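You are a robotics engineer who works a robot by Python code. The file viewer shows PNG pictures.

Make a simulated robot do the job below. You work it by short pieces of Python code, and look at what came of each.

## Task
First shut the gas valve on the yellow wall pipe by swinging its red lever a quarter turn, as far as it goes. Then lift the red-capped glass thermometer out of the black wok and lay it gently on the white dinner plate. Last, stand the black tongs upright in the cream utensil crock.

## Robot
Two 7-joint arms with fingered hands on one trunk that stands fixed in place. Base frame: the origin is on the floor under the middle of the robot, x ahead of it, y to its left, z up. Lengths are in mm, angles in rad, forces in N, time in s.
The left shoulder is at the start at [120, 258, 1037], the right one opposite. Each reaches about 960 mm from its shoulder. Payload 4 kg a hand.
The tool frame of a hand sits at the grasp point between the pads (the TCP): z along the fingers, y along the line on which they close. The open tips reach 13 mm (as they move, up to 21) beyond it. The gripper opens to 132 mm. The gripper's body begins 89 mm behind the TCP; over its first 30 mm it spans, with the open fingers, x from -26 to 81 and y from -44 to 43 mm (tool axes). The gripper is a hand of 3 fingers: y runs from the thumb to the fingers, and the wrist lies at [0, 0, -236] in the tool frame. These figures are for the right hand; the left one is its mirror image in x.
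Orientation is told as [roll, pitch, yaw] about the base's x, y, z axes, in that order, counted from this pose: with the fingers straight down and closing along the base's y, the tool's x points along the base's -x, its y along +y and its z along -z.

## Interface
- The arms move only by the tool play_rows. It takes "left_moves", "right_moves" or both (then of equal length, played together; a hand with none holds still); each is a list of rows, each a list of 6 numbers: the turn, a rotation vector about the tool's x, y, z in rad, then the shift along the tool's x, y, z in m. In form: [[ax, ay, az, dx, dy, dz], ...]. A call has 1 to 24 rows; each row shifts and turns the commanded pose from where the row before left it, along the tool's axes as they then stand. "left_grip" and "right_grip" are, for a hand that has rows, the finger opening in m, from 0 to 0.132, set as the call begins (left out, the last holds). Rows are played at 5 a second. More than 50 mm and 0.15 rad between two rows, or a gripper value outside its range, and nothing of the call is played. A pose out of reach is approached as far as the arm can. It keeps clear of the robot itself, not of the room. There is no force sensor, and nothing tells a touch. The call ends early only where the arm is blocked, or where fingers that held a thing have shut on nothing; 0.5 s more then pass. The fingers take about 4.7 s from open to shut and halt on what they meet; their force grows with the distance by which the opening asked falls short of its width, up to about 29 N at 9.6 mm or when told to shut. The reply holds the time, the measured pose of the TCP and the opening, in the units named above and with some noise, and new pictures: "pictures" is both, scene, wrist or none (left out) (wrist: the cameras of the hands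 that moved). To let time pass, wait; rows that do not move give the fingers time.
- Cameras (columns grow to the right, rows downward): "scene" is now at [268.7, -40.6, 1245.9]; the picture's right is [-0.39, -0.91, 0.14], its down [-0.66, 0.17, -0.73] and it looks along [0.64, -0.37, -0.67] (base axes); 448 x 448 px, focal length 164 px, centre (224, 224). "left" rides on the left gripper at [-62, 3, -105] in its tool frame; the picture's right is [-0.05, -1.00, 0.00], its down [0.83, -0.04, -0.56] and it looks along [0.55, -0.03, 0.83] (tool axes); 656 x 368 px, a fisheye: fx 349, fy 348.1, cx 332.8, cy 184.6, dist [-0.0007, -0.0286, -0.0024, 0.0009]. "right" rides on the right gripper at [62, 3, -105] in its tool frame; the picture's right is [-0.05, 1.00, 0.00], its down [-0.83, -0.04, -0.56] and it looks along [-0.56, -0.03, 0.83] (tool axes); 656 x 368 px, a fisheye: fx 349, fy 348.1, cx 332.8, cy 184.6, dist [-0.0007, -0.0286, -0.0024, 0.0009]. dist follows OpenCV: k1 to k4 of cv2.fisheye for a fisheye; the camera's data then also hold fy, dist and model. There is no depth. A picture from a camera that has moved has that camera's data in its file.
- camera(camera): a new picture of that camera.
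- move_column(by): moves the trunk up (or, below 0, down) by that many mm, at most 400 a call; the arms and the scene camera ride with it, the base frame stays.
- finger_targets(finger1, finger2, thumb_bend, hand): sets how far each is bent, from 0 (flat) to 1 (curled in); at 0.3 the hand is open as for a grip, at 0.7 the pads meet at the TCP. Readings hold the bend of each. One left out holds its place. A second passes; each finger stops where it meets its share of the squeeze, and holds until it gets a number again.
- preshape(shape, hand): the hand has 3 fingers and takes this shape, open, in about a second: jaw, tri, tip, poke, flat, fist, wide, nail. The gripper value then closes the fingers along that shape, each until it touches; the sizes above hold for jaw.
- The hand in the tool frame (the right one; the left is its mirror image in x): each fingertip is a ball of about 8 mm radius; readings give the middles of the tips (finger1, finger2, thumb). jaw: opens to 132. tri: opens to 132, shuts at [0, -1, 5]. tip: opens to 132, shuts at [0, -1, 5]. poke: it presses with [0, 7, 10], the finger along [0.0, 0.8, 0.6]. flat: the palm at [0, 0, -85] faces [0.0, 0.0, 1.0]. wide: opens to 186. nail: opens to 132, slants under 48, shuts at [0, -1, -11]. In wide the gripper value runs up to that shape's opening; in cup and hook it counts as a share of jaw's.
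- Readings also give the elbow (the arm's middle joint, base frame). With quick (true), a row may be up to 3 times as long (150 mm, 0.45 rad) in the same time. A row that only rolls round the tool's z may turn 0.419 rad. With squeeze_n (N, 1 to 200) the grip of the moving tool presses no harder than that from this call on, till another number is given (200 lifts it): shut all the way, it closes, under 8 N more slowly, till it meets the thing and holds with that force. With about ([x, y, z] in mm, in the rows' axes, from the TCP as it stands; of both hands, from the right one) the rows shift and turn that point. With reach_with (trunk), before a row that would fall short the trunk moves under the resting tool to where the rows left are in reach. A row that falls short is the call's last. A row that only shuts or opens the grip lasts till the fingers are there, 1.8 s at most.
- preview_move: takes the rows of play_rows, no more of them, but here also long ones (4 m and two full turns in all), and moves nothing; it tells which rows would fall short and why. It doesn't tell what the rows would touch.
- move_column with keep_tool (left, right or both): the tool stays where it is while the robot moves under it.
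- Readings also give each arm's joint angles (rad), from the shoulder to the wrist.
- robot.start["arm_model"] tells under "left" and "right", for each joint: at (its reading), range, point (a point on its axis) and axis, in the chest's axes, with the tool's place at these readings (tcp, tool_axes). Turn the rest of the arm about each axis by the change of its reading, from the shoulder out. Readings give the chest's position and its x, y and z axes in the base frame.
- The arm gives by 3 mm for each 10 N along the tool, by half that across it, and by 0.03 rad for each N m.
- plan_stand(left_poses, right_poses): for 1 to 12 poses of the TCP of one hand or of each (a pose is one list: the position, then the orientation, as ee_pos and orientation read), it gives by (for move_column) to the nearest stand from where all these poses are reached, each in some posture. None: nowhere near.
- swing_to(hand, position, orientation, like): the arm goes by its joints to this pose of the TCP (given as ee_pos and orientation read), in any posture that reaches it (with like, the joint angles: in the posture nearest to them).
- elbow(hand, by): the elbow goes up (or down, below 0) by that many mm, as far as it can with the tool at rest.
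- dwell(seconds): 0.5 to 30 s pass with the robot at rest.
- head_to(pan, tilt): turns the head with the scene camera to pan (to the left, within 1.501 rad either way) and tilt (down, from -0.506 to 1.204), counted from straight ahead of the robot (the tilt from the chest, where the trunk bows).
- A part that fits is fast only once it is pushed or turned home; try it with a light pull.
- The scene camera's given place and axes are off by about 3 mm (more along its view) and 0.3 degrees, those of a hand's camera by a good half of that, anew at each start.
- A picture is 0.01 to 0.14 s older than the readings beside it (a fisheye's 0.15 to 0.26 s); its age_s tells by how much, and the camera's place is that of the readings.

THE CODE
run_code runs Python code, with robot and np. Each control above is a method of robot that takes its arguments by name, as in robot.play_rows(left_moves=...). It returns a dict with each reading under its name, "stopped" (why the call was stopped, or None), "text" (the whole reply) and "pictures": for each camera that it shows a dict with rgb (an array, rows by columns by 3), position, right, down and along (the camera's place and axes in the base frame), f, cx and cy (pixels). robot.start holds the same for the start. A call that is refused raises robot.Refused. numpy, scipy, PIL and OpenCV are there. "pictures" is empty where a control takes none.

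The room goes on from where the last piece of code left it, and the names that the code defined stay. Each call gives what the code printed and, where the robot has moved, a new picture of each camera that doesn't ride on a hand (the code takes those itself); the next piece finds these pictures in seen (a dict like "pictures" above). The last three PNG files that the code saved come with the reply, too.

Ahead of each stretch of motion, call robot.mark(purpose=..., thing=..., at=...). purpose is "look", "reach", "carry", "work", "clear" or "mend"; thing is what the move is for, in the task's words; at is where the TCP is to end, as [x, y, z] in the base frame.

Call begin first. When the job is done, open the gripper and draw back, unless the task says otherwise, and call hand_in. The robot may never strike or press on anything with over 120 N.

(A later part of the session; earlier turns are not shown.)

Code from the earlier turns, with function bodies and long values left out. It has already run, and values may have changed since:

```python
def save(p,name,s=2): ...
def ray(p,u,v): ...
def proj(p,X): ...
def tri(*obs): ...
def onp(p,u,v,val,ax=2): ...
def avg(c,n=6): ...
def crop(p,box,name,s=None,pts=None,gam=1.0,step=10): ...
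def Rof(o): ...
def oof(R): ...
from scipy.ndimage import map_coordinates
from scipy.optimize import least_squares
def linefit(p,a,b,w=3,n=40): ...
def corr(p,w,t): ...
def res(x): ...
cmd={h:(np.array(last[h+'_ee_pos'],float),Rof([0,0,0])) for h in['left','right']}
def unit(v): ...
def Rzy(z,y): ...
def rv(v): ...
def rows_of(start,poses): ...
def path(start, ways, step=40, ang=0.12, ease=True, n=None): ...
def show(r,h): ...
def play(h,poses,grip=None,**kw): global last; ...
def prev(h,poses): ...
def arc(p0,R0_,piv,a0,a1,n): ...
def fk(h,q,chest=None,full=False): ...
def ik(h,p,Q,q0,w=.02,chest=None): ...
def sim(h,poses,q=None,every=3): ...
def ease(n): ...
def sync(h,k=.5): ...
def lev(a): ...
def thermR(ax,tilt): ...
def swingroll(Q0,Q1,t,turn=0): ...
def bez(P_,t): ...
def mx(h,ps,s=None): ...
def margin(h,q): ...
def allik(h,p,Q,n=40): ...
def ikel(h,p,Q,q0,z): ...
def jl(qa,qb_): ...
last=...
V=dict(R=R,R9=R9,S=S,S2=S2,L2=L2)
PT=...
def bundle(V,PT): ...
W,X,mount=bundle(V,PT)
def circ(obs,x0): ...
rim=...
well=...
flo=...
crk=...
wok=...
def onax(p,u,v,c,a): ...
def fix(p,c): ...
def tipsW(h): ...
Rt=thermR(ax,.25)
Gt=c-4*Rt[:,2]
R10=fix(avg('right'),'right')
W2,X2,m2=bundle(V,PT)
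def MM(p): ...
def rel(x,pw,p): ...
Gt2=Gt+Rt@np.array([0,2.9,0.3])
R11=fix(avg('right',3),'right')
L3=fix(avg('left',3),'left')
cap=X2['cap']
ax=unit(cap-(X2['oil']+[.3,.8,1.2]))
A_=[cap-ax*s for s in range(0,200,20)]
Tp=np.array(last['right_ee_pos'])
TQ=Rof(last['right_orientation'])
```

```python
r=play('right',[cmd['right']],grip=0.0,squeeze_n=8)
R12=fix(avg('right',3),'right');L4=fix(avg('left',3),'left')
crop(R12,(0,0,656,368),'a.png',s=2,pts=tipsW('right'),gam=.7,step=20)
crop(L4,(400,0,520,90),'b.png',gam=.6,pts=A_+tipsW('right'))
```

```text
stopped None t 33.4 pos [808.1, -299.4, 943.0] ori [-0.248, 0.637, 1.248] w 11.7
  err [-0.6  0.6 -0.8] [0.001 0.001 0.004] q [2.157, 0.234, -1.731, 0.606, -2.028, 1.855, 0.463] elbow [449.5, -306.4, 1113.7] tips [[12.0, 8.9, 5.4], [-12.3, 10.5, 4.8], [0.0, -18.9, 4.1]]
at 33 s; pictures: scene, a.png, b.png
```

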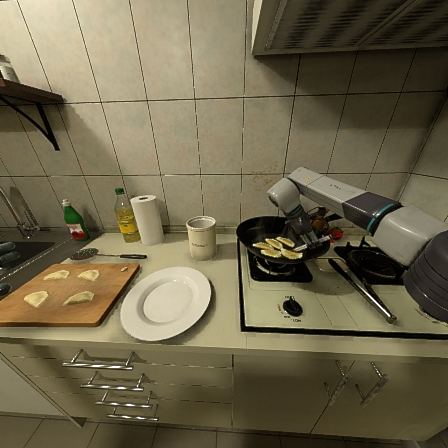

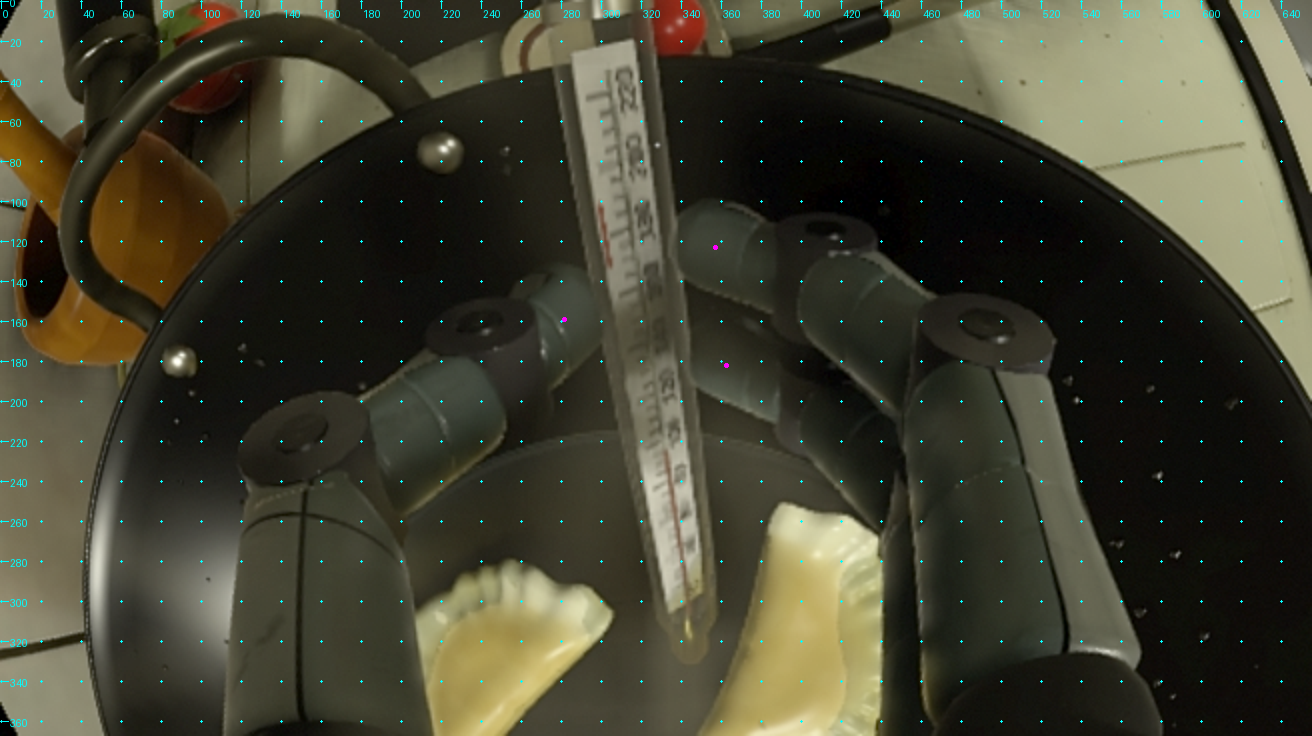

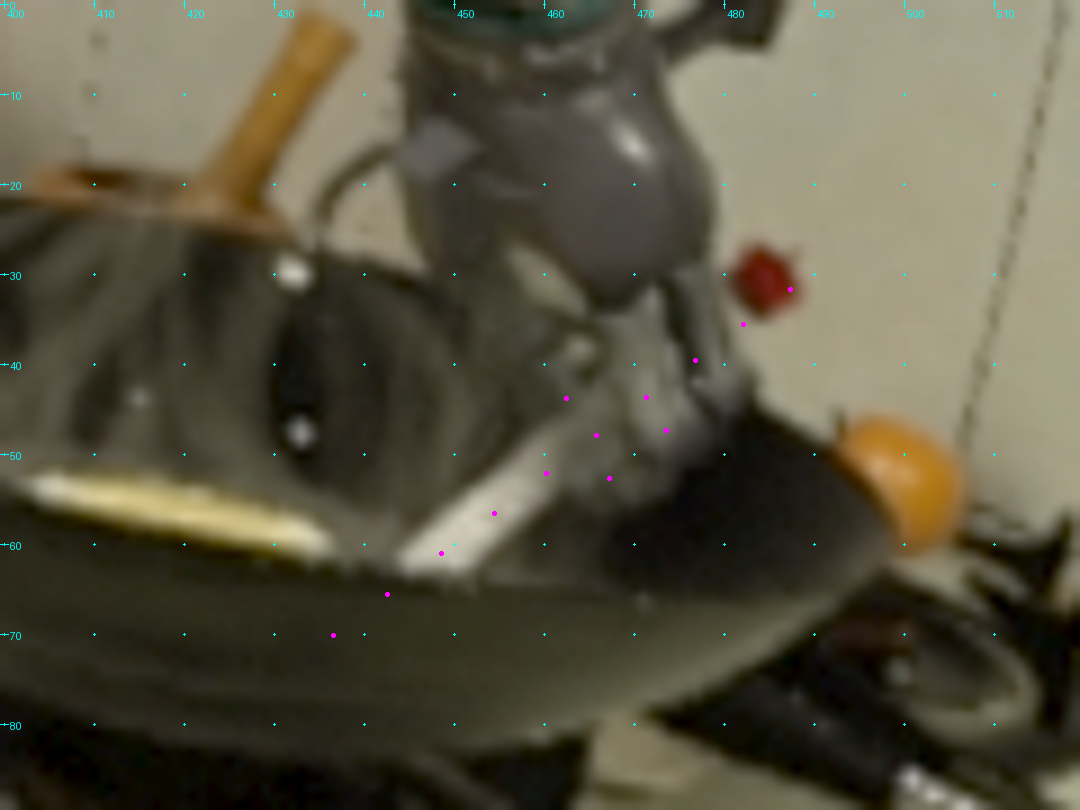

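```python
robot.mark(purpose='carry',thing='red-capped glass thermometer',at=[620,180,848])
p0,Q0=cmd['right']
ps=[(p0+np.array([-.15*z,-.1*z,z]),Q0) for z in(3,8,15,24,34,42)]
r=play('right',ps)
R13=fix(avg('right',3),'right');L5=fix(avg('left',3),'left');S5=fix(avg('scene',3),'scene')
crop(R13,(0,0,656,368),'a.png',s=2,pts=tipsW('right'),gam=.7,step=20)
crop(L5,(400,0,520,90),'b.png',gam=.6,pts=tipsW('right'))
crop(S5,(265,205,355,275),'c.png',gam=.6,pts=tipsW('right'))
```

```text
stopped None t 35.6 pos [801.4, -305.3, 985.9] ori [-0.248, 0.637, 1.248] w 11.7
  err [-1.  -1.1  0.1] [0.001 0.001 0.004] q [2.22, 0.244, -1.726, 0.607, -2.025, 1.899, 0.419] elbow [445.0, -310.6, 1135.1] tips [[12.0, 8.9, 5.4], [-12.6, 9.5, 4.8], [0.0, -18.9, 4.1]]
at 36 s; pictures: scene, a.png, b.png, c.png
```

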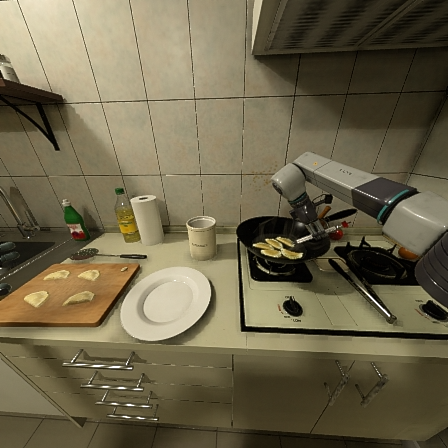

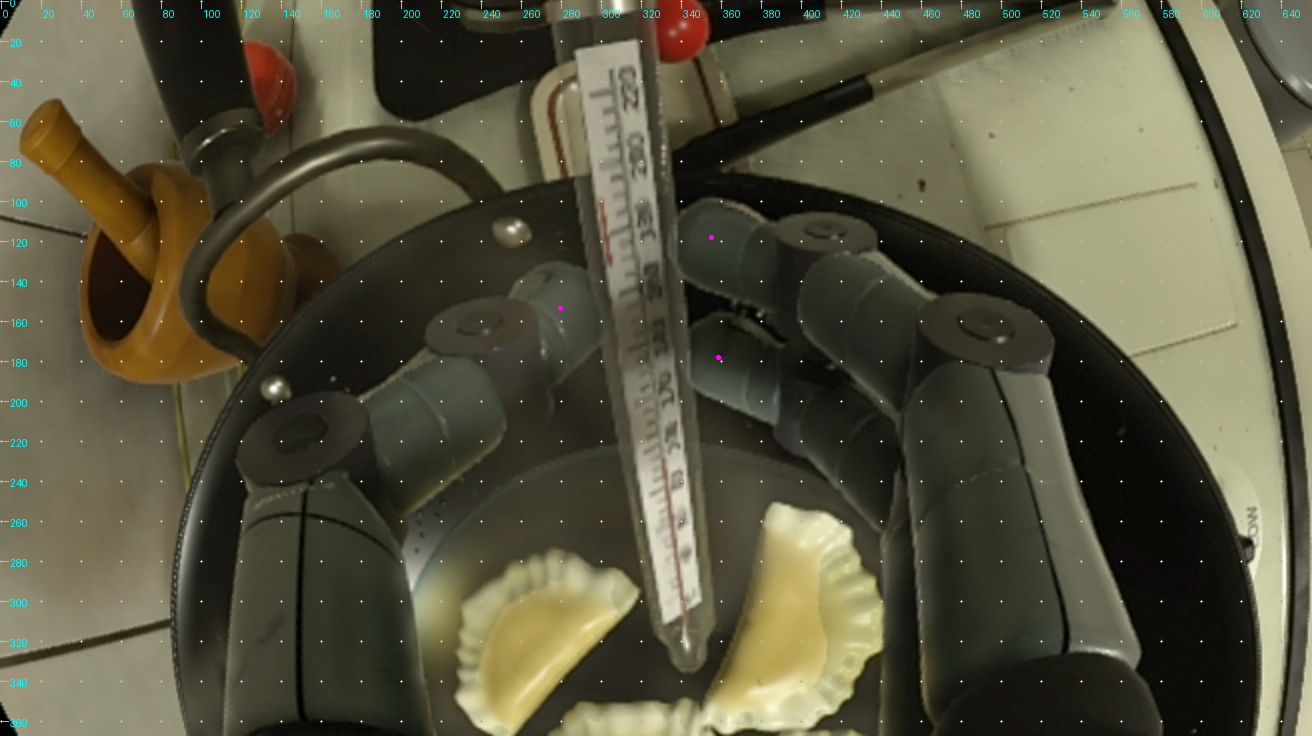

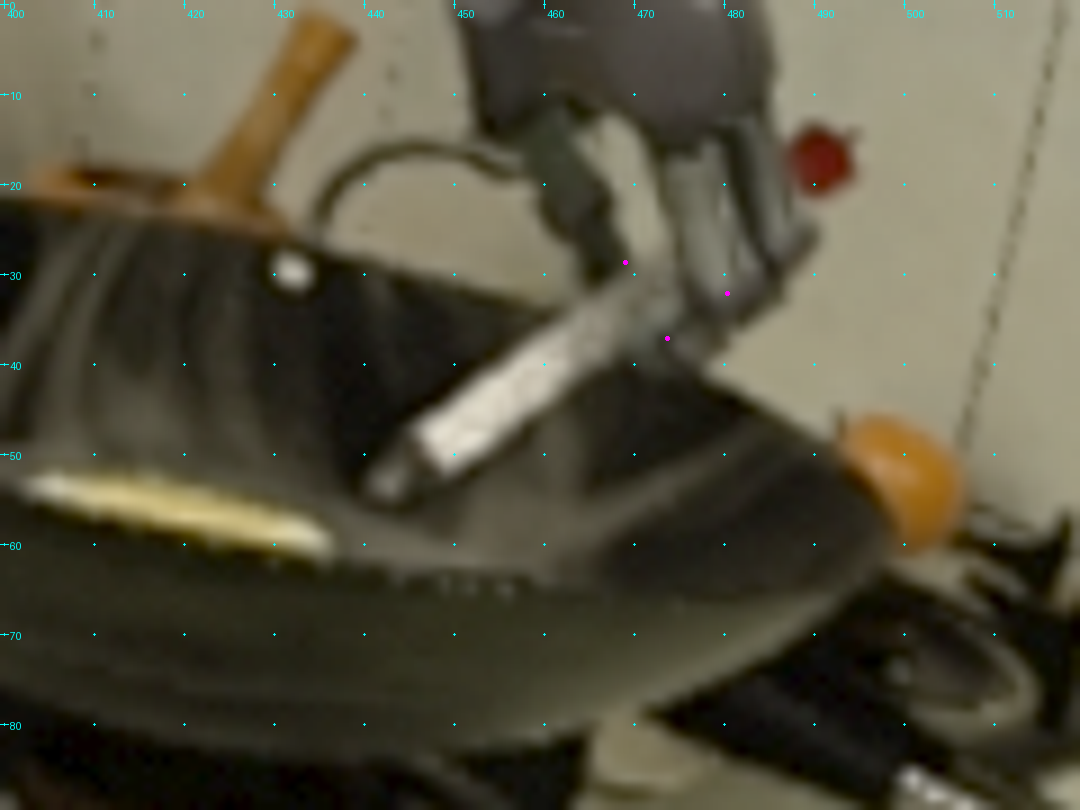

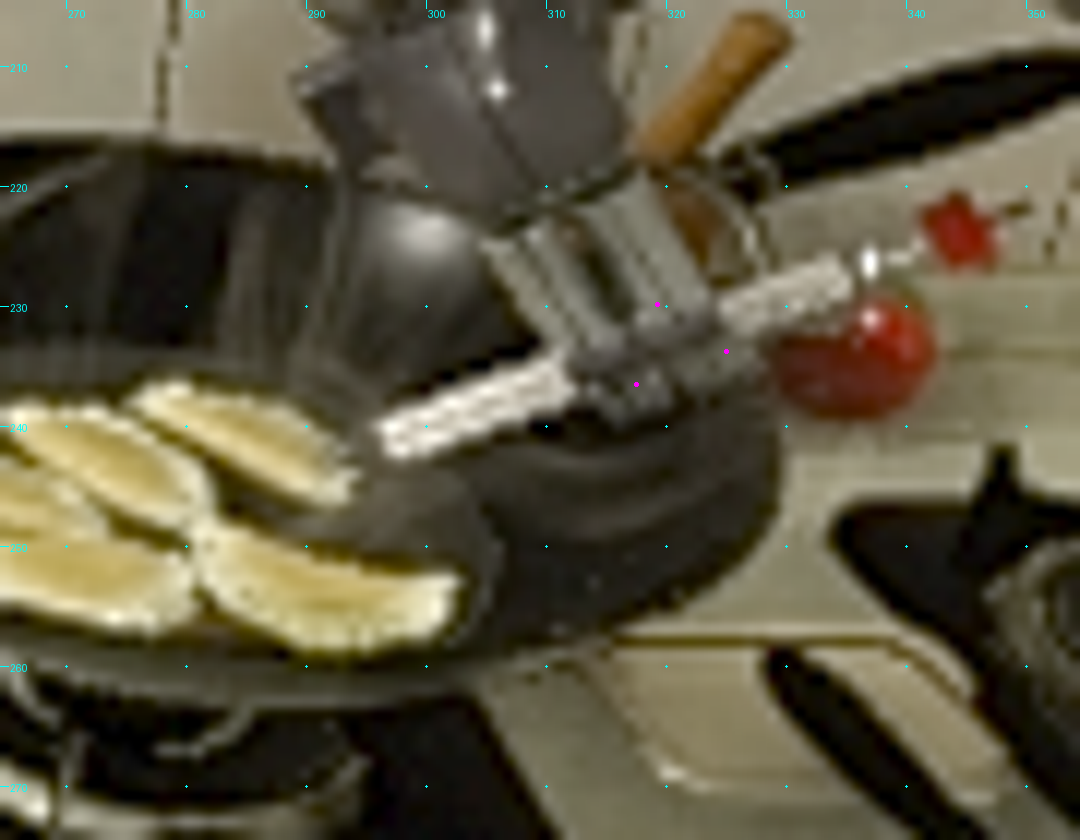

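```python
pc=np.array([644.,205.3,0]);dc=unit([-.77,-.64,0])
axp=unit(dc+[0,0,.10]);Rpl=thermR(axp,-0.05)
Gp=pc+dc*34+[0,0,847]
hov=Gp+[0,0,35]
p0,Q0=cmd['right']
ps=[(bez([p0,p0+[-25,0,75],[700,-60,1100],hov+[0,-20,140],hov],t),swingroll(Q0,Rpl,t)) for t in ease(24)]
print(mx('right',ps))
for p,Q in ps[::2]:
    t=p+Q@np.array([-110,1,4]);print(p.round(),t.round(),round(np.linalg.norm(t[:2]-wok[:2])))
q=sim('right',ps+[(Gp,Rpl)],every=4);r=prev('right',ps)
```

```text
(np.float64(0.03898019546724009), np.float64(0.03308518880002798))
[ 800. -303.  992.] [ 829. -221.  925.] 48
[ 788. -288. 1015.] [ 822. -204.  953.] 40
[ 772. -256. 1034.] [ 812. -170.  978.] 45
[ 754. -211. 1047.] [ 798. -124.  996.] 81
[ 733. -156. 1053.] [ 783.  -69. 1008.] 134
[ 711.  -96. 1053.] [ 766.   -9. 1013.] 194
[ 689.  -34. 1045.] [ 749.   51. 1010.] 256
[ 668.   26. 1030.] [733. 109. 999.] 315
[ 650.   80. 1006.] [719. 162. 980.] 369
[634. 127. 976.] [708. 205. 954.] 414
[623. 161. 938.] [701. 237. 920.] 446
[618. 181. 894.] [700. 253. 878.] 461
0 [ 800. -303.  992.] [ 2.21  0.22 -1.72  0.54 -2.02  1.89  0.4 ] 0.0 0.0 elb [ 445. -297. 1134.]
4 [ 772. -256. 1034.] [ 2.27  0.2  -1.64  0.56 -1.95  2.    0.54] 0.0 0.0 elb [ 438. -290. 1155.]
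8 [ 733. -156. 1053.] [ 2.39  0.08 -1.9   0.57 -1.49  2.01  0.81] 0.0 0.0 elb [ 427. -252. 1186.]
12 [ 689.  -34. 1045.] [ 2.4  -0.08 -1.91  0.55 -1.27  2.01  1.12] 0.0 0.0 elb [ 422. -198. 1186.]
16 [ 650.   80. 1006.] [ 2.33 -0.25 -1.84  0.47 -1.18  1.95  1.39] 0.0 0.0 elb [ 417. -140. 1159.]
20 [623. 161. 938.] [ 2.21 -0.36 -1.81  0.46 -1.14  1.81  1.62] 0.0 0.0 elb [ 416. -108. 1122.]
24 [618. 184. 847.] [ 2.07 -0.33 -1.83  0.57 -1.16  1.63  1.75] 0.0 0.0 elb [ 429. -118. 1080.]
right hand would fall short: row 19 (row 19: the arm would meet the robot's body; short by 7.0 mm and 0.017 rad; another posture of the arm reaches the last pose; with reach_with the robot looks for a place from which the rows are in reach)
right fingertips at the last pose, as now bent (base frame): [[601.0, 182.0, 878.0], [618.0, 198.0, 876.0], [628.0, 168.0, 877.0]]
at 36 s; pictures: scene
```

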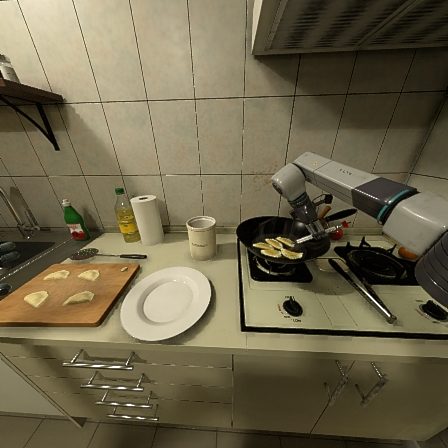

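```python
ps=[(bez([p0,p0+[-25,0,75],[665,-80,1080],hov+[0,-50,60],hov],t),swingroll(Q0,Rpl,1-(1-t)**2)) for t in ease(24)]
print(mx('right',ps))
for p,Q in ps[::2]:
    t=p+Q@np.array([-110,1,4]);print(p.round(),t.round(),round(np.linalg.norm(t[:2]-wok[:2])))
r=prev('right',ps);r2=prev('right',ps[1:]+[(Gp,Rpl)])
```

```text
(np.float64(0.07456771102786751), np.float64(0.032671103760960545))
[ 800. -304.  992.] [ 830. -221.  926.] 47
[ 786. -289. 1014.] [ 826. -203.  958.] 36
[ 767. -260. 1029.] [ 816. -173.  982.] 40
[ 745. -217. 1037.] [ 801. -131.  998.] 74
[ 721. -166. 1037.] [ 784.  -82. 1005.] 122
[ 698. -110. 1029.] [ 767.  -28. 1002.] 177
[ 676.  -51. 1014.] [749.  29. 991.] 235
[657.   8. 993.] [734.  85. 974.] 292
[641.  63. 968.] [720. 137. 951.] 346
[629. 112. 940.] [710. 184. 924.] 393
[621. 151. 912.] [704. 222. 897.] 431
[618. 179. 887.] [701. 249. 873.] 457
every row is in reach
right fingertips at the last pose, as now bent (base frame): [[601.0, 182.0, 878.0], [619.0, 198.0, 876.0], [628.0, 168.0, 877.0]]
every row is in reach
right fingertips at the last pose, as now bent (base frame): [[601.0, 182.0, 843.0], [619.0, 198.0, 841.0], [628.0, 168.0, 842.0]]
at 36 s; pictures: scene
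```

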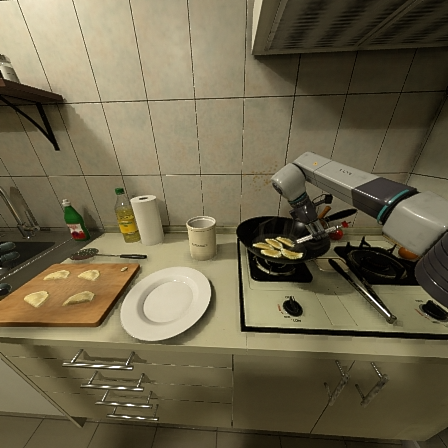

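```python
robot.mark(purpose='carry',thing='red-capped glass thermometer',at=Gp.tolist())
r=play('right',ps)
R14=fix(avg('right',4),'right');L6=fix(avg('left',4),'left');S6=fix(avg('scene',4),'scene')
def ring(c,n=24): return [np.array([c[0]+c[3]*np.cos(a),c[1]+c[3]*np.sin(a),c[2]]) for a in np.linspace(0,2*np.pi,n,endpoint=False)]
crop(R14,(0,0,656,368),'a.png',s=2,pts=tipsW('right')+ring(rim)+ring(well)+ring(flo),gam=1.2,step=20)
crop(L6,(255,110,475,290),'b.png',s=6,gam=1.2,pts=tipsW('right')+ring(rim))
crop(S6,(110,250,225,350),'c.png',gam=1.2,pts=tipsW('right')+ring(rim))
```

```text
stopped None t 40.7 pos [615.5, 183.0, 882.2] ori [0.052, 0.099, 0.696] w 10.6
  err [-2.4 -0.6  0.2] [0.002 0.001 0.002] q [2.115, -0.304, -1.745, 0.599, -1.199, 1.681, 1.773] elbow [431.3, -124.8, 1096.3] tips [[12.0, 8.9, 5.4], [-11.5, 9.7, 6.4], [0.0, -18.9, 4.1]]
at 41 s; pictures: scene, a.png, b.png, c.png
```

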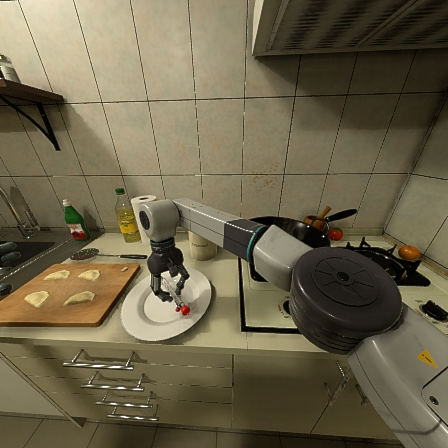

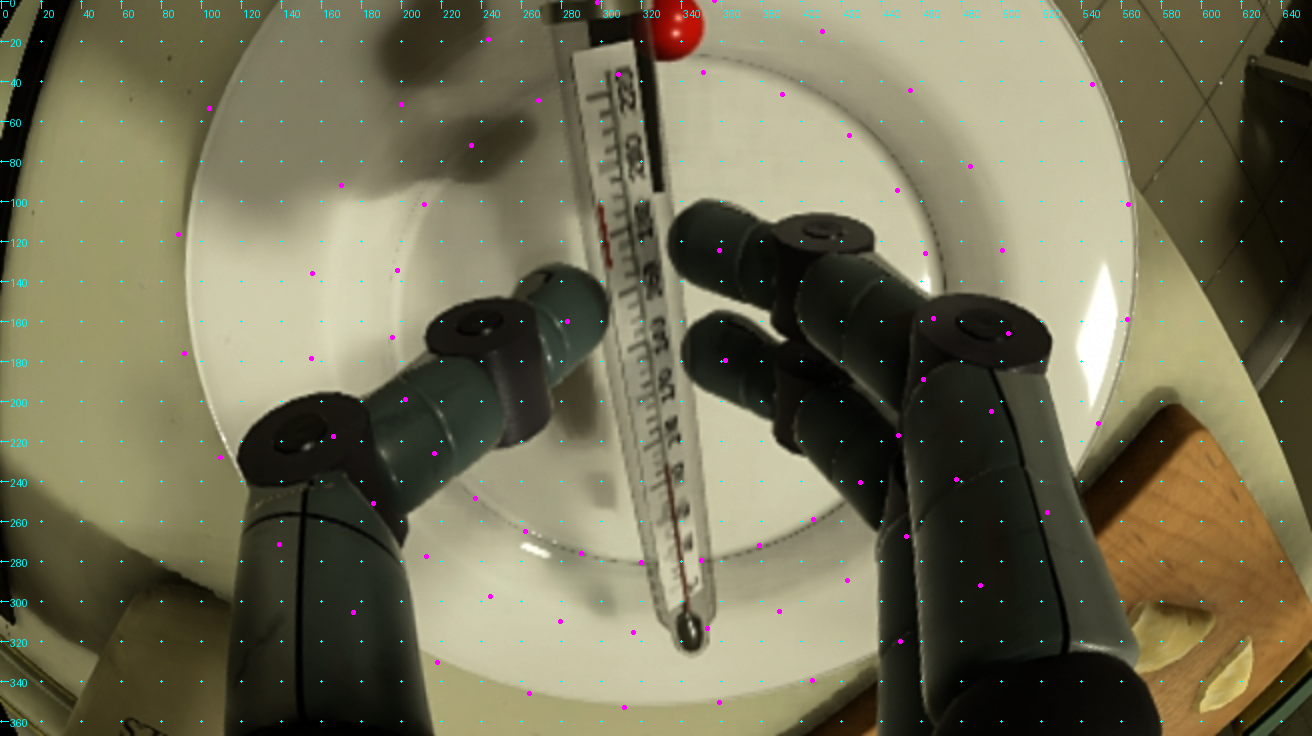

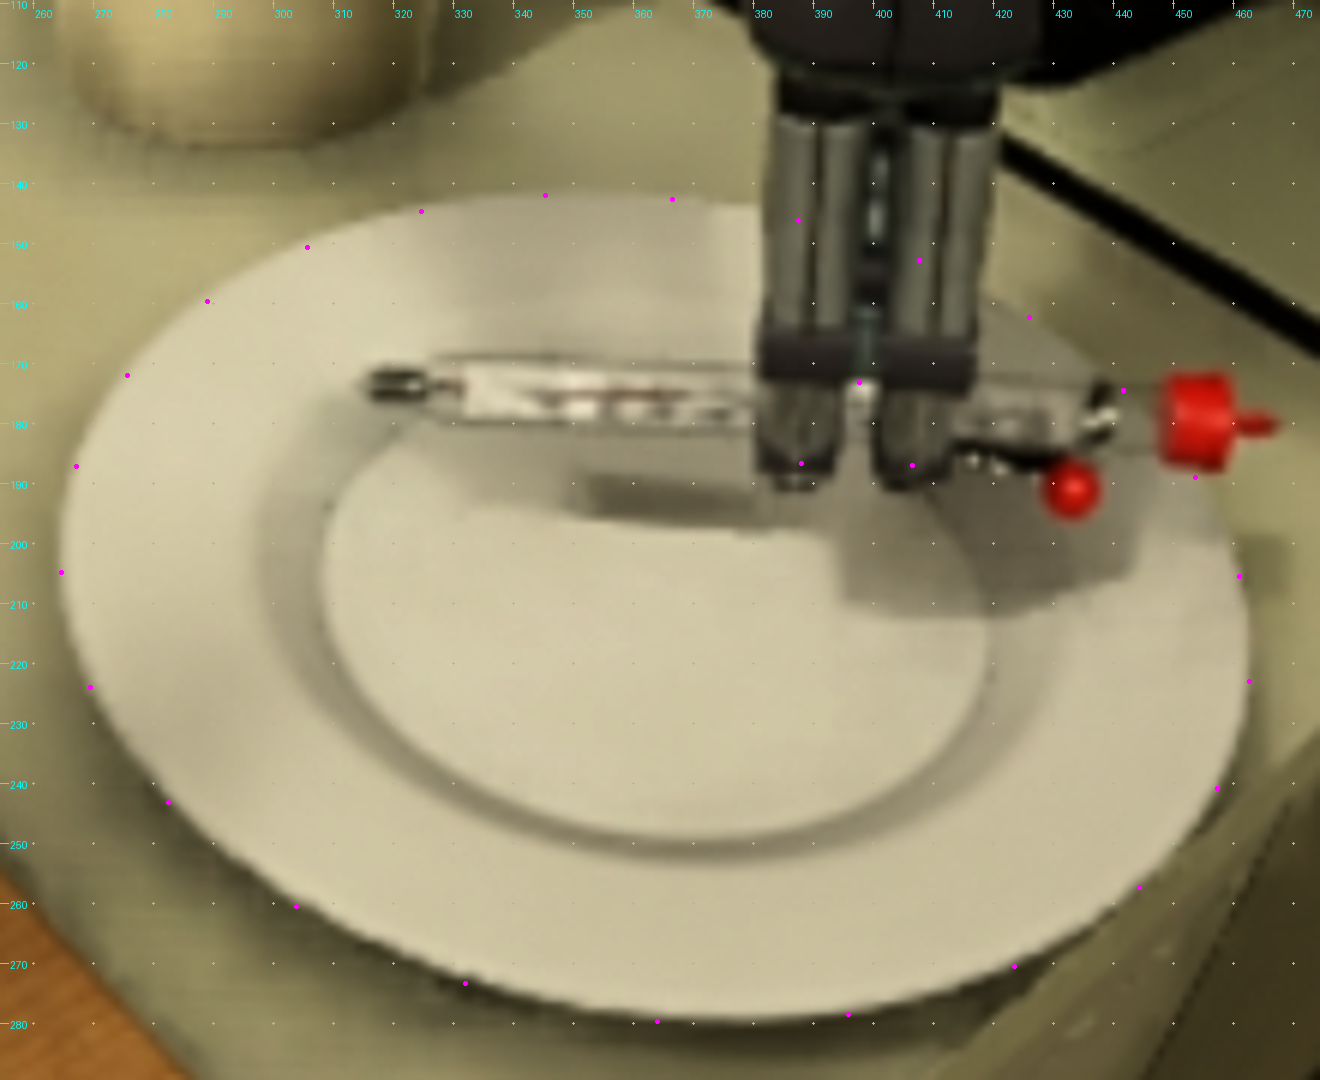

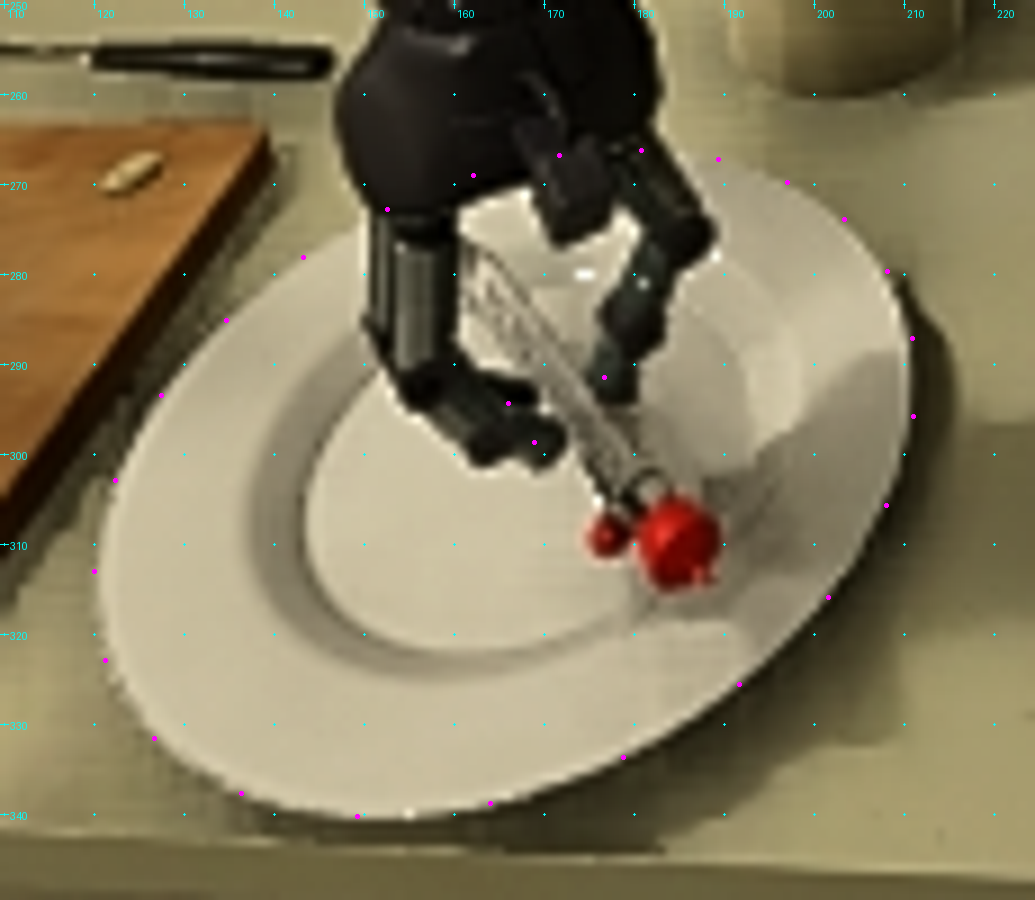

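```python
Vp=dict(L=L6,S=S6,R=R14)
CI=dict(rim=dict(L=[(264.2,200),(350,141.4),(462.5,216),(375,279.7),(300,258.3),(440,259),(300,151.5)],S=[(120.3,314),(210.8,291),(152,340.5),(140,280.6),(190,325.7)],R=[(92.5,135),(568,125),(320,352),(131,2),(530,2),(115,225)]),
well=dict(L=[(296,201),(355,158),(431,212),(372,253.7),(320,240.5)],S=[(136.5,307),(198.3,291),(158,325.2)],R=[(490,70),(511,135)]),
flo=dict(L=[(308,206),(419,213),(370,249),(320,233.5),(410,235)],S=[(143.5,308),(193,295),(160,321.6),(150,292.3)],R=[(195,140),(471,140),(320,281),(360,27.5),(420,56),(240,254),(400,265)]))
PP=dict(cap=dict(L=(454,179.8),S=(185,309.7)),bead=dict(L=(433,190.8),S=(177,309),R=(335.5,13.5)),bulb=dict(L=(320,173.8),R=(344.3,315.5)),sb=dict(L=(332,174.5),R=(339.5,301),S=(162.5,279.3)))
X0=np.array([tri(*[(Vp[v],*uv) for v,uv in o.items()])[0] for o in PP.values()]);print(X0)
def f(x,ret=False):
    Wv={v:corr(Vp[v],x[6*i:6*i+3]*.004,x[6*i+3:6*i+6]*(2.5 if v=='S' else 1.5)) for i,v in enumerate(Vp)}
    c=x[18:20];rr=[]
    for j,o in enumerate(CI.values()):
        z,ra=x[20+2*j:22+2*j]
        for v,L in o.items():
            for uv in L:
                oo,d=ray(Wv[v],*uv);rr.append((np.linalg.norm((oo+d*(z-oo[2])/d[2])[:2]-c)-ra)/(1.5 if v=='S' else .8)/(2 if j==1 else 1))
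    Xx=X0+x[26:].reshape(-1,3)
    for xx,o in zip(Xx,PP.values()):
        for v,uv in o.items(): rr+=list((proj(Wv[v],xx)-uv)/dict(S=.4,L=.5,R=1.2)[v])
    if ret:return Wv,Xx
    return np.r_[rr,x[:18]]
s=least_squares(f,np.r_[np.zeros(18),644,205,842,135,838,95,824,76,np.zeros(12)],loss='soft_l1');Wp,Xp=f(s.x,True)
print(s.fun.std(),s.x[:18].round(1),s.x[18:26].round(1));pc=np.r_[s.x[18:20],0];dn=np.cross([0,0,1],dc)
for k,x in zip(PP,Xp):print(k,x.round(1),'along',round((x-pc)@dc,1),'side',round((x-pc)@dn,1))
```

```text
[[564.5 125.4 884.9]
 [575.3 152.6 871.9]
 [692.3 246.  868.4]
 [681.8 234.8 869.7]]
0.9694817816585547 [-0.7  0.6  0.4  0.5  0.3  0.4 -0.2 -0.3 -0.  -0.1 -0.4 -0.5 -0.4 -0.1 -0.2  0.1  0.6  0.2] [642.1 206.2 843.7 134.4 838.6  94.6 826.4  77.4]
cap [562.6 126.2 885.4] along 112.3 side 10.7
bead [574.9 153.6 872.1] along 85.3 side -2.4
bulb [690.8 245.7 869. ] along -62.7 side 0.8
sb [680.2 234.8 870.6] along -47.6 side 2.4
at 41 s; pictures: none, as the robot has not moved
```

```python
p0,Q0=cmd['right']
Q1=rv(-0.014*dn)@Q0;print(Q0[:,0],Q1[:,0])
ps=[]
for z in(4,11,18,24,28,31,33,34.5):
    t=min(1,z/24);ps.append((p0+t*(-4*dc-5*dn)+[0,0,-z],swingroll(Q0,Q1,t)))
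robot.mark(purpose='carry',thing='red-capped glass thermometer',at=ps[-1][0].tolist())
r=play('right',ps)
R15=fix(avg('right',4),'right');L7=fix(avg('left',4),'left');S7=fix(avg('scene',4),'scene')
crop(R15,(0,0,656,368),'a.png',s=2,gam=1.2,step=20)
crop(L7,(255,110,475,290),'b.png',s=6,gam=1.2)
crop(S7,(110,250,225,350),'c.png',gam=1.2)
```

```text
[-0.765 -0.636  0.1  ] [-0.764 -0.635  0.113]
stopped None t 42.5 pos [615.9, 188.0, 847.4] ori [0.051, 0.113, 0.695] w 10.7
  err [-1.8 -2.  -0.1] [0.001 0.    0.001] q [2.058, -0.346, -1.773, 0.543, -1.215, 1.658, 1.752] elbow [427.1, -115.5, 1078.3] tips [[12.0, 8.9, 5.4], [-11.5, 9.7, 6.4], [0.0, -18.9, 4.1]]
at 42 s; pictures: scene, a.png, b.png, c.png
```

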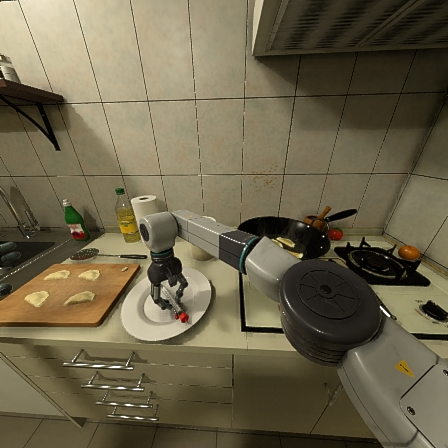

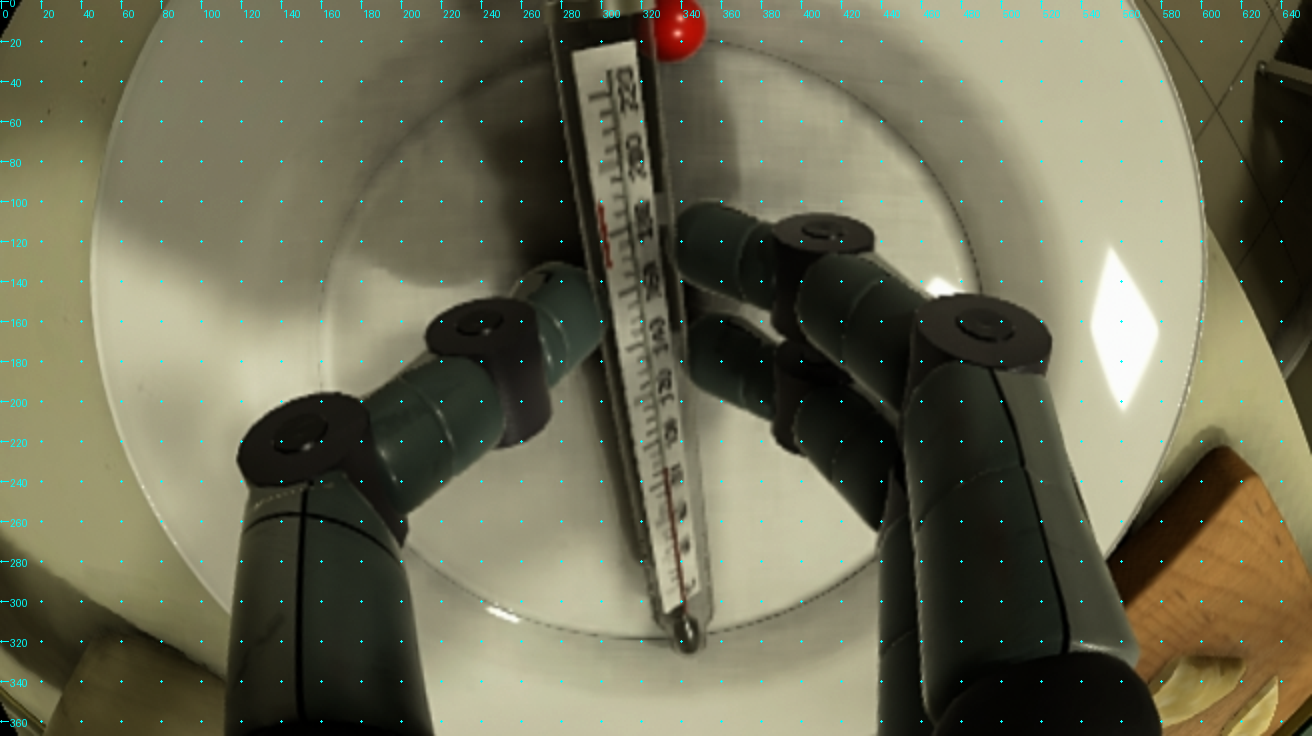

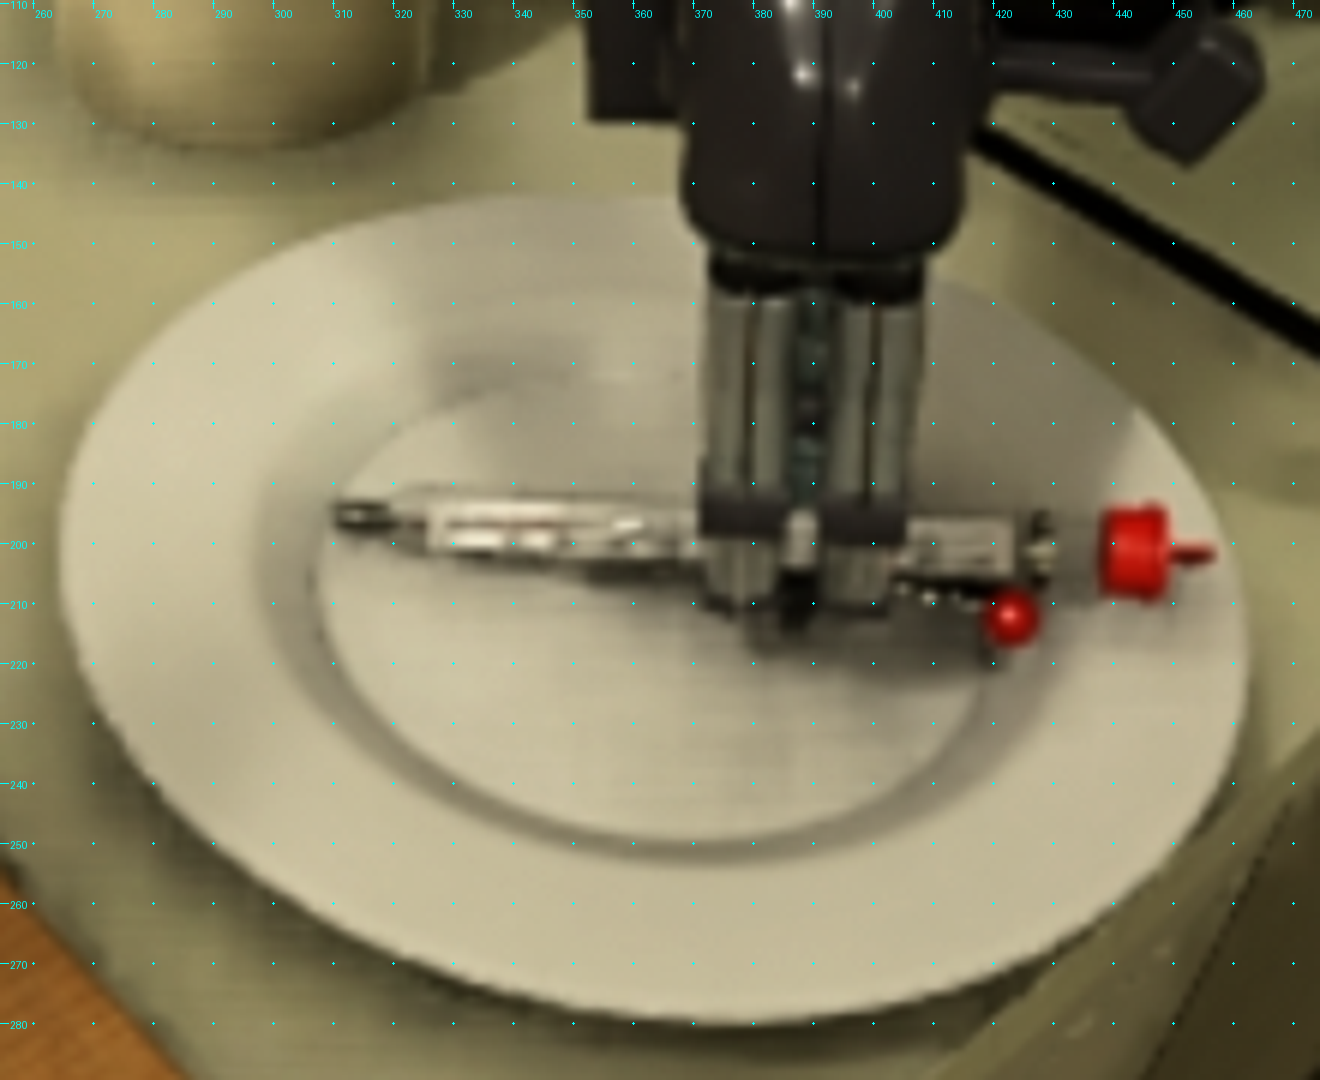

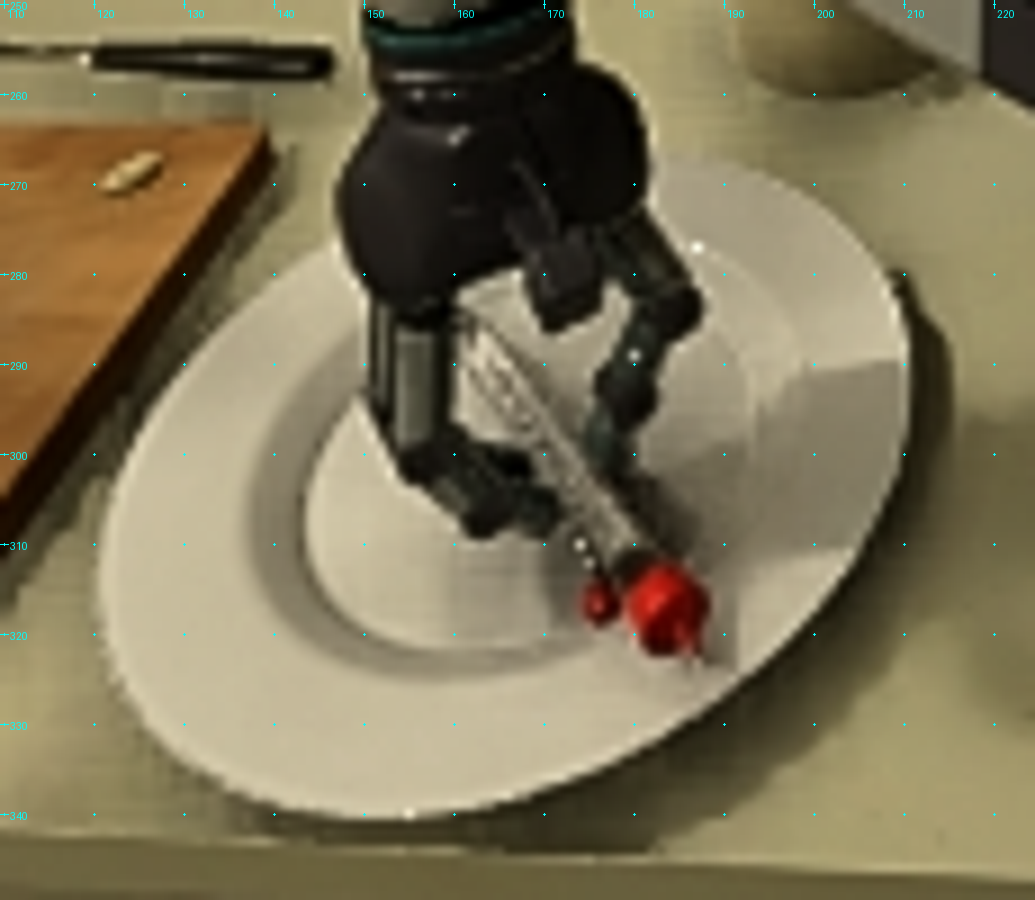

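```python
p0,Q0=cmd['right']
r=play('right',[(p0+[0,0,-1.1],Q0),(p0+[0,0,-2.2],Q0)])
R16=fix(avg('right',4),'right');L8=fix(avg('left',4),'left')
crop(R16,(0,0,656,368),'a.png',s=2,gam=1.2,step=20)
crop(L8,(255,110,475,290),'b.png',s=6,gam=1.2)
def shift(p,q,box):
    x0,y0,x1,y1=box;a=p['rgb'].astype(np.float32).mean(2);b=q['rgb'].astype(np.float32).mean(2)
    yy,xx=np.mgrid[y0:y1,x0:x1]
    def f(d):
        v=map_coordinates(b,[yy+d[1],xx+d[0]],order=3).astype(float);return (v*d[2]+d[3]-a[y0:y1,x0:x1]).ravel()
    return least_squares(f,[.1,.1,1,0],diff_step=None,method='trf',jac=lambda d:np.array([(f(d+e)-f(d-e))/.1 for e in np.eye(4)*.05]).T).x[:2].round(2)
for nm,b in dict(cap=(434,190,460,214),bead=(416,205,430,220),bulb=(306,190,330,202),knuckle=(366,188,410,200),rim=(300,250,440,285)).items(): print(nm,shift(L7,L8,b))
for nm,b in dict(top=(284,18,320,60),bulb=(330,290,352,328),bead=(328,0,356,32)).items(): print(nm,shift(R15,R16,b))
```

```text
stopped None t 43.1 pos [615.8, 189.5, 846.5] ori [0.051, 0.112, 0.695] w 10.9
  err [-1.9 -0.5  1.2] [ 0.002 -0.001  0.001] q [2.056, -0.347, -1.773, 0.538, -1.216, 1.658, 1.751] elbow [430.0, -114.4, 1075.9] tips [[12.0, 8.9, 5.4], [-11.5, 9.7, 6.4], [0.0, -18.9, 4.1]]
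cap [-0.51 -0.16]
bead [-0.44  0.2 ]
bulb [-0.34  1.47]
knuckle [-0.61  0.76]
rim [-0.08 -0.09]
top [-0.27  0.49]
bulb [ 0.16 -1.38]
bead [0.09 0.  ]
at 43 s; pictures: scene, a.png, b.png
```

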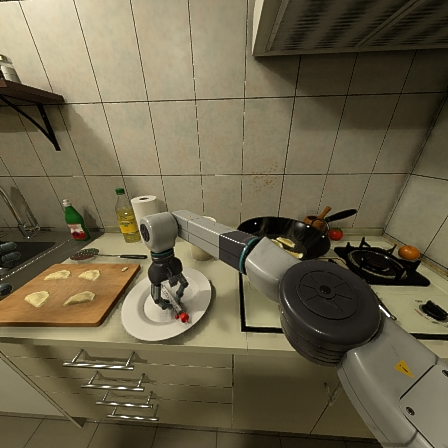

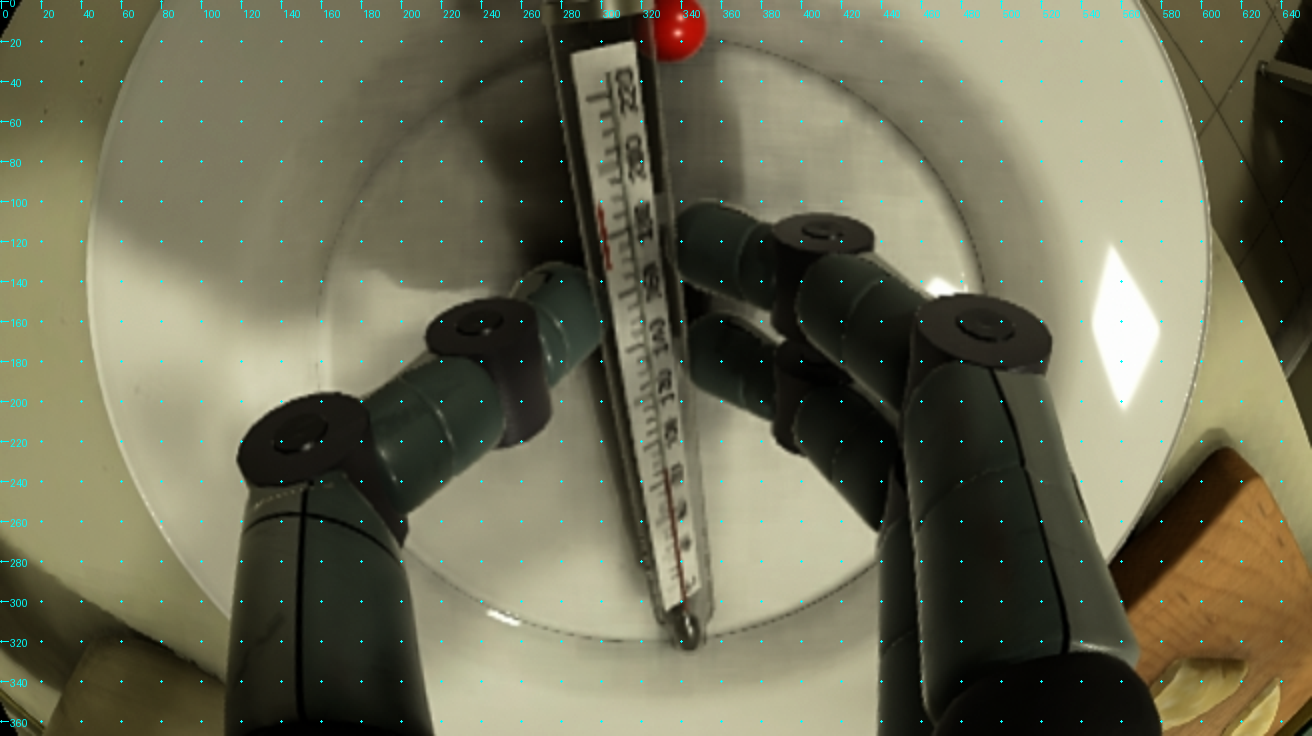

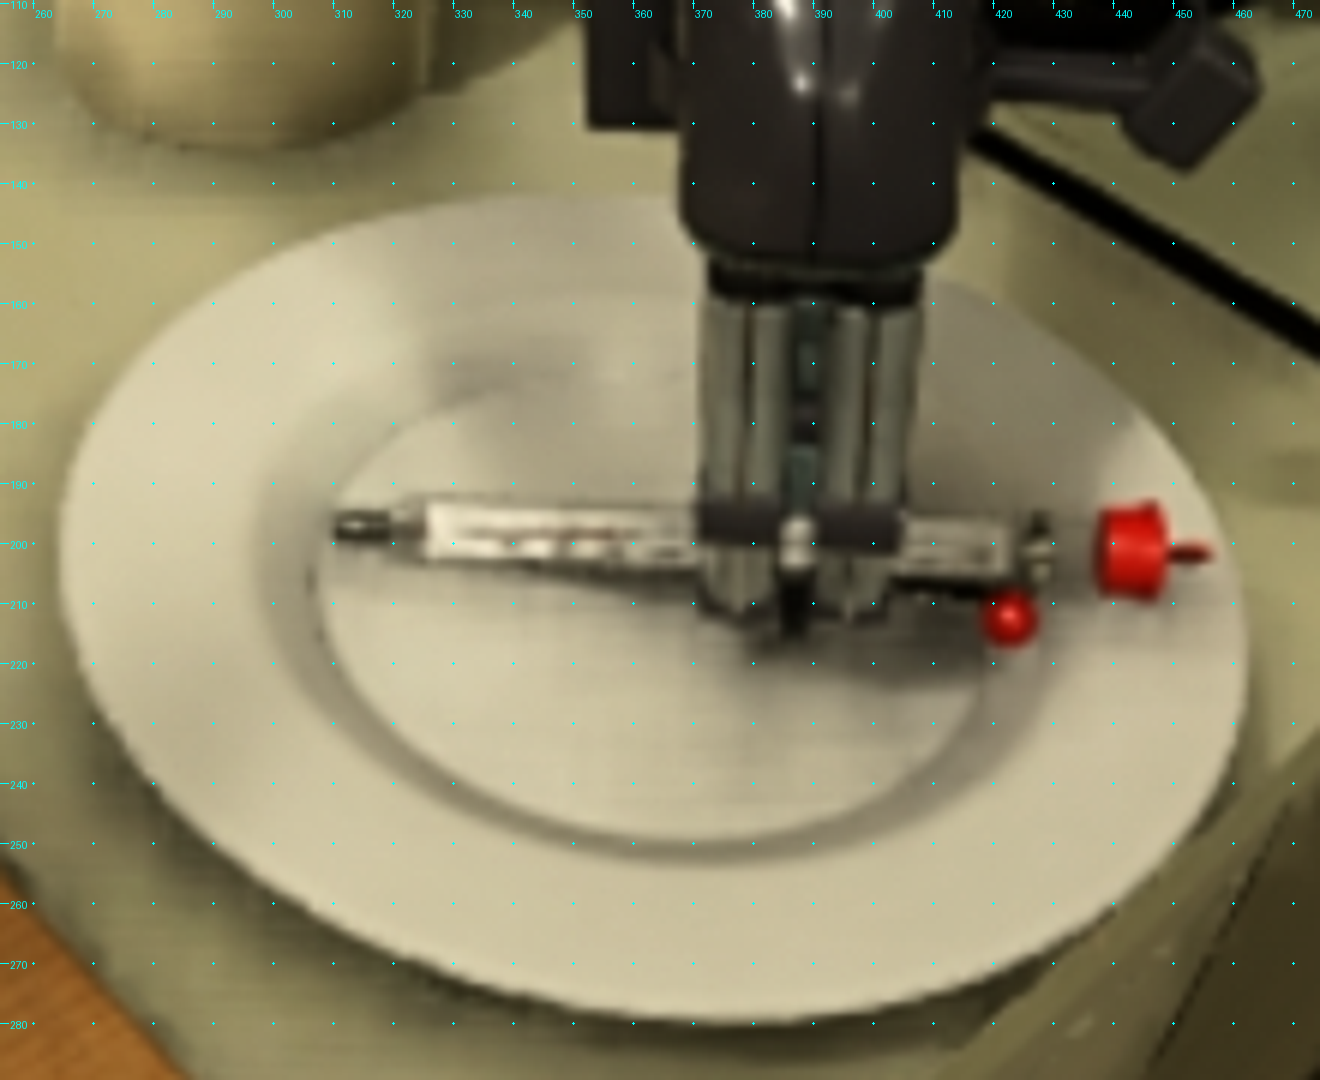

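```python
p0,Q0=cmd['right']
robot.mark(purpose='clear',thing='red-capped glass thermometer',at=(p0+[0,0,70]).tolist())
r=play('right',[(p0+[0,0,-.5],Q0)]*5+[(p0+[0,0,z],Q0) for z in(4,14,30,50,70)],grip=0.05)
R17=fix(avg('right',4),'right');L9=fix(avg('left',4),'left')
crop(R17,(0,0,656,368),'a.png',s=2,gam=1.2,step=20)
crop(L9,(255,110,475,290),'b.png',s=6,gam=1.2)
crop(S5,(175,205,230,270),'c.png',gam=1.2,pts=ring(crk))
```

```text
stopped None t 46.7 pos [615.9, 189.1, 885.0] ori [0.053, 0.113, 0.699] w 49.9
  err [ -1.8  -0.9 -30.3] [0.003 0.001 0.005] q [2.053, -0.361, -1.576, 0.492, -1.389, 1.759, 1.745] elbow [422.7, -107.5, 1081.3] tips [[12.4, 32.2, 4.4], [-11.8, 33.5, 5.6], [0.2, -35.7, 3.7]]
at 47 s; pictures: scene, a.png, b.png, c.png
```

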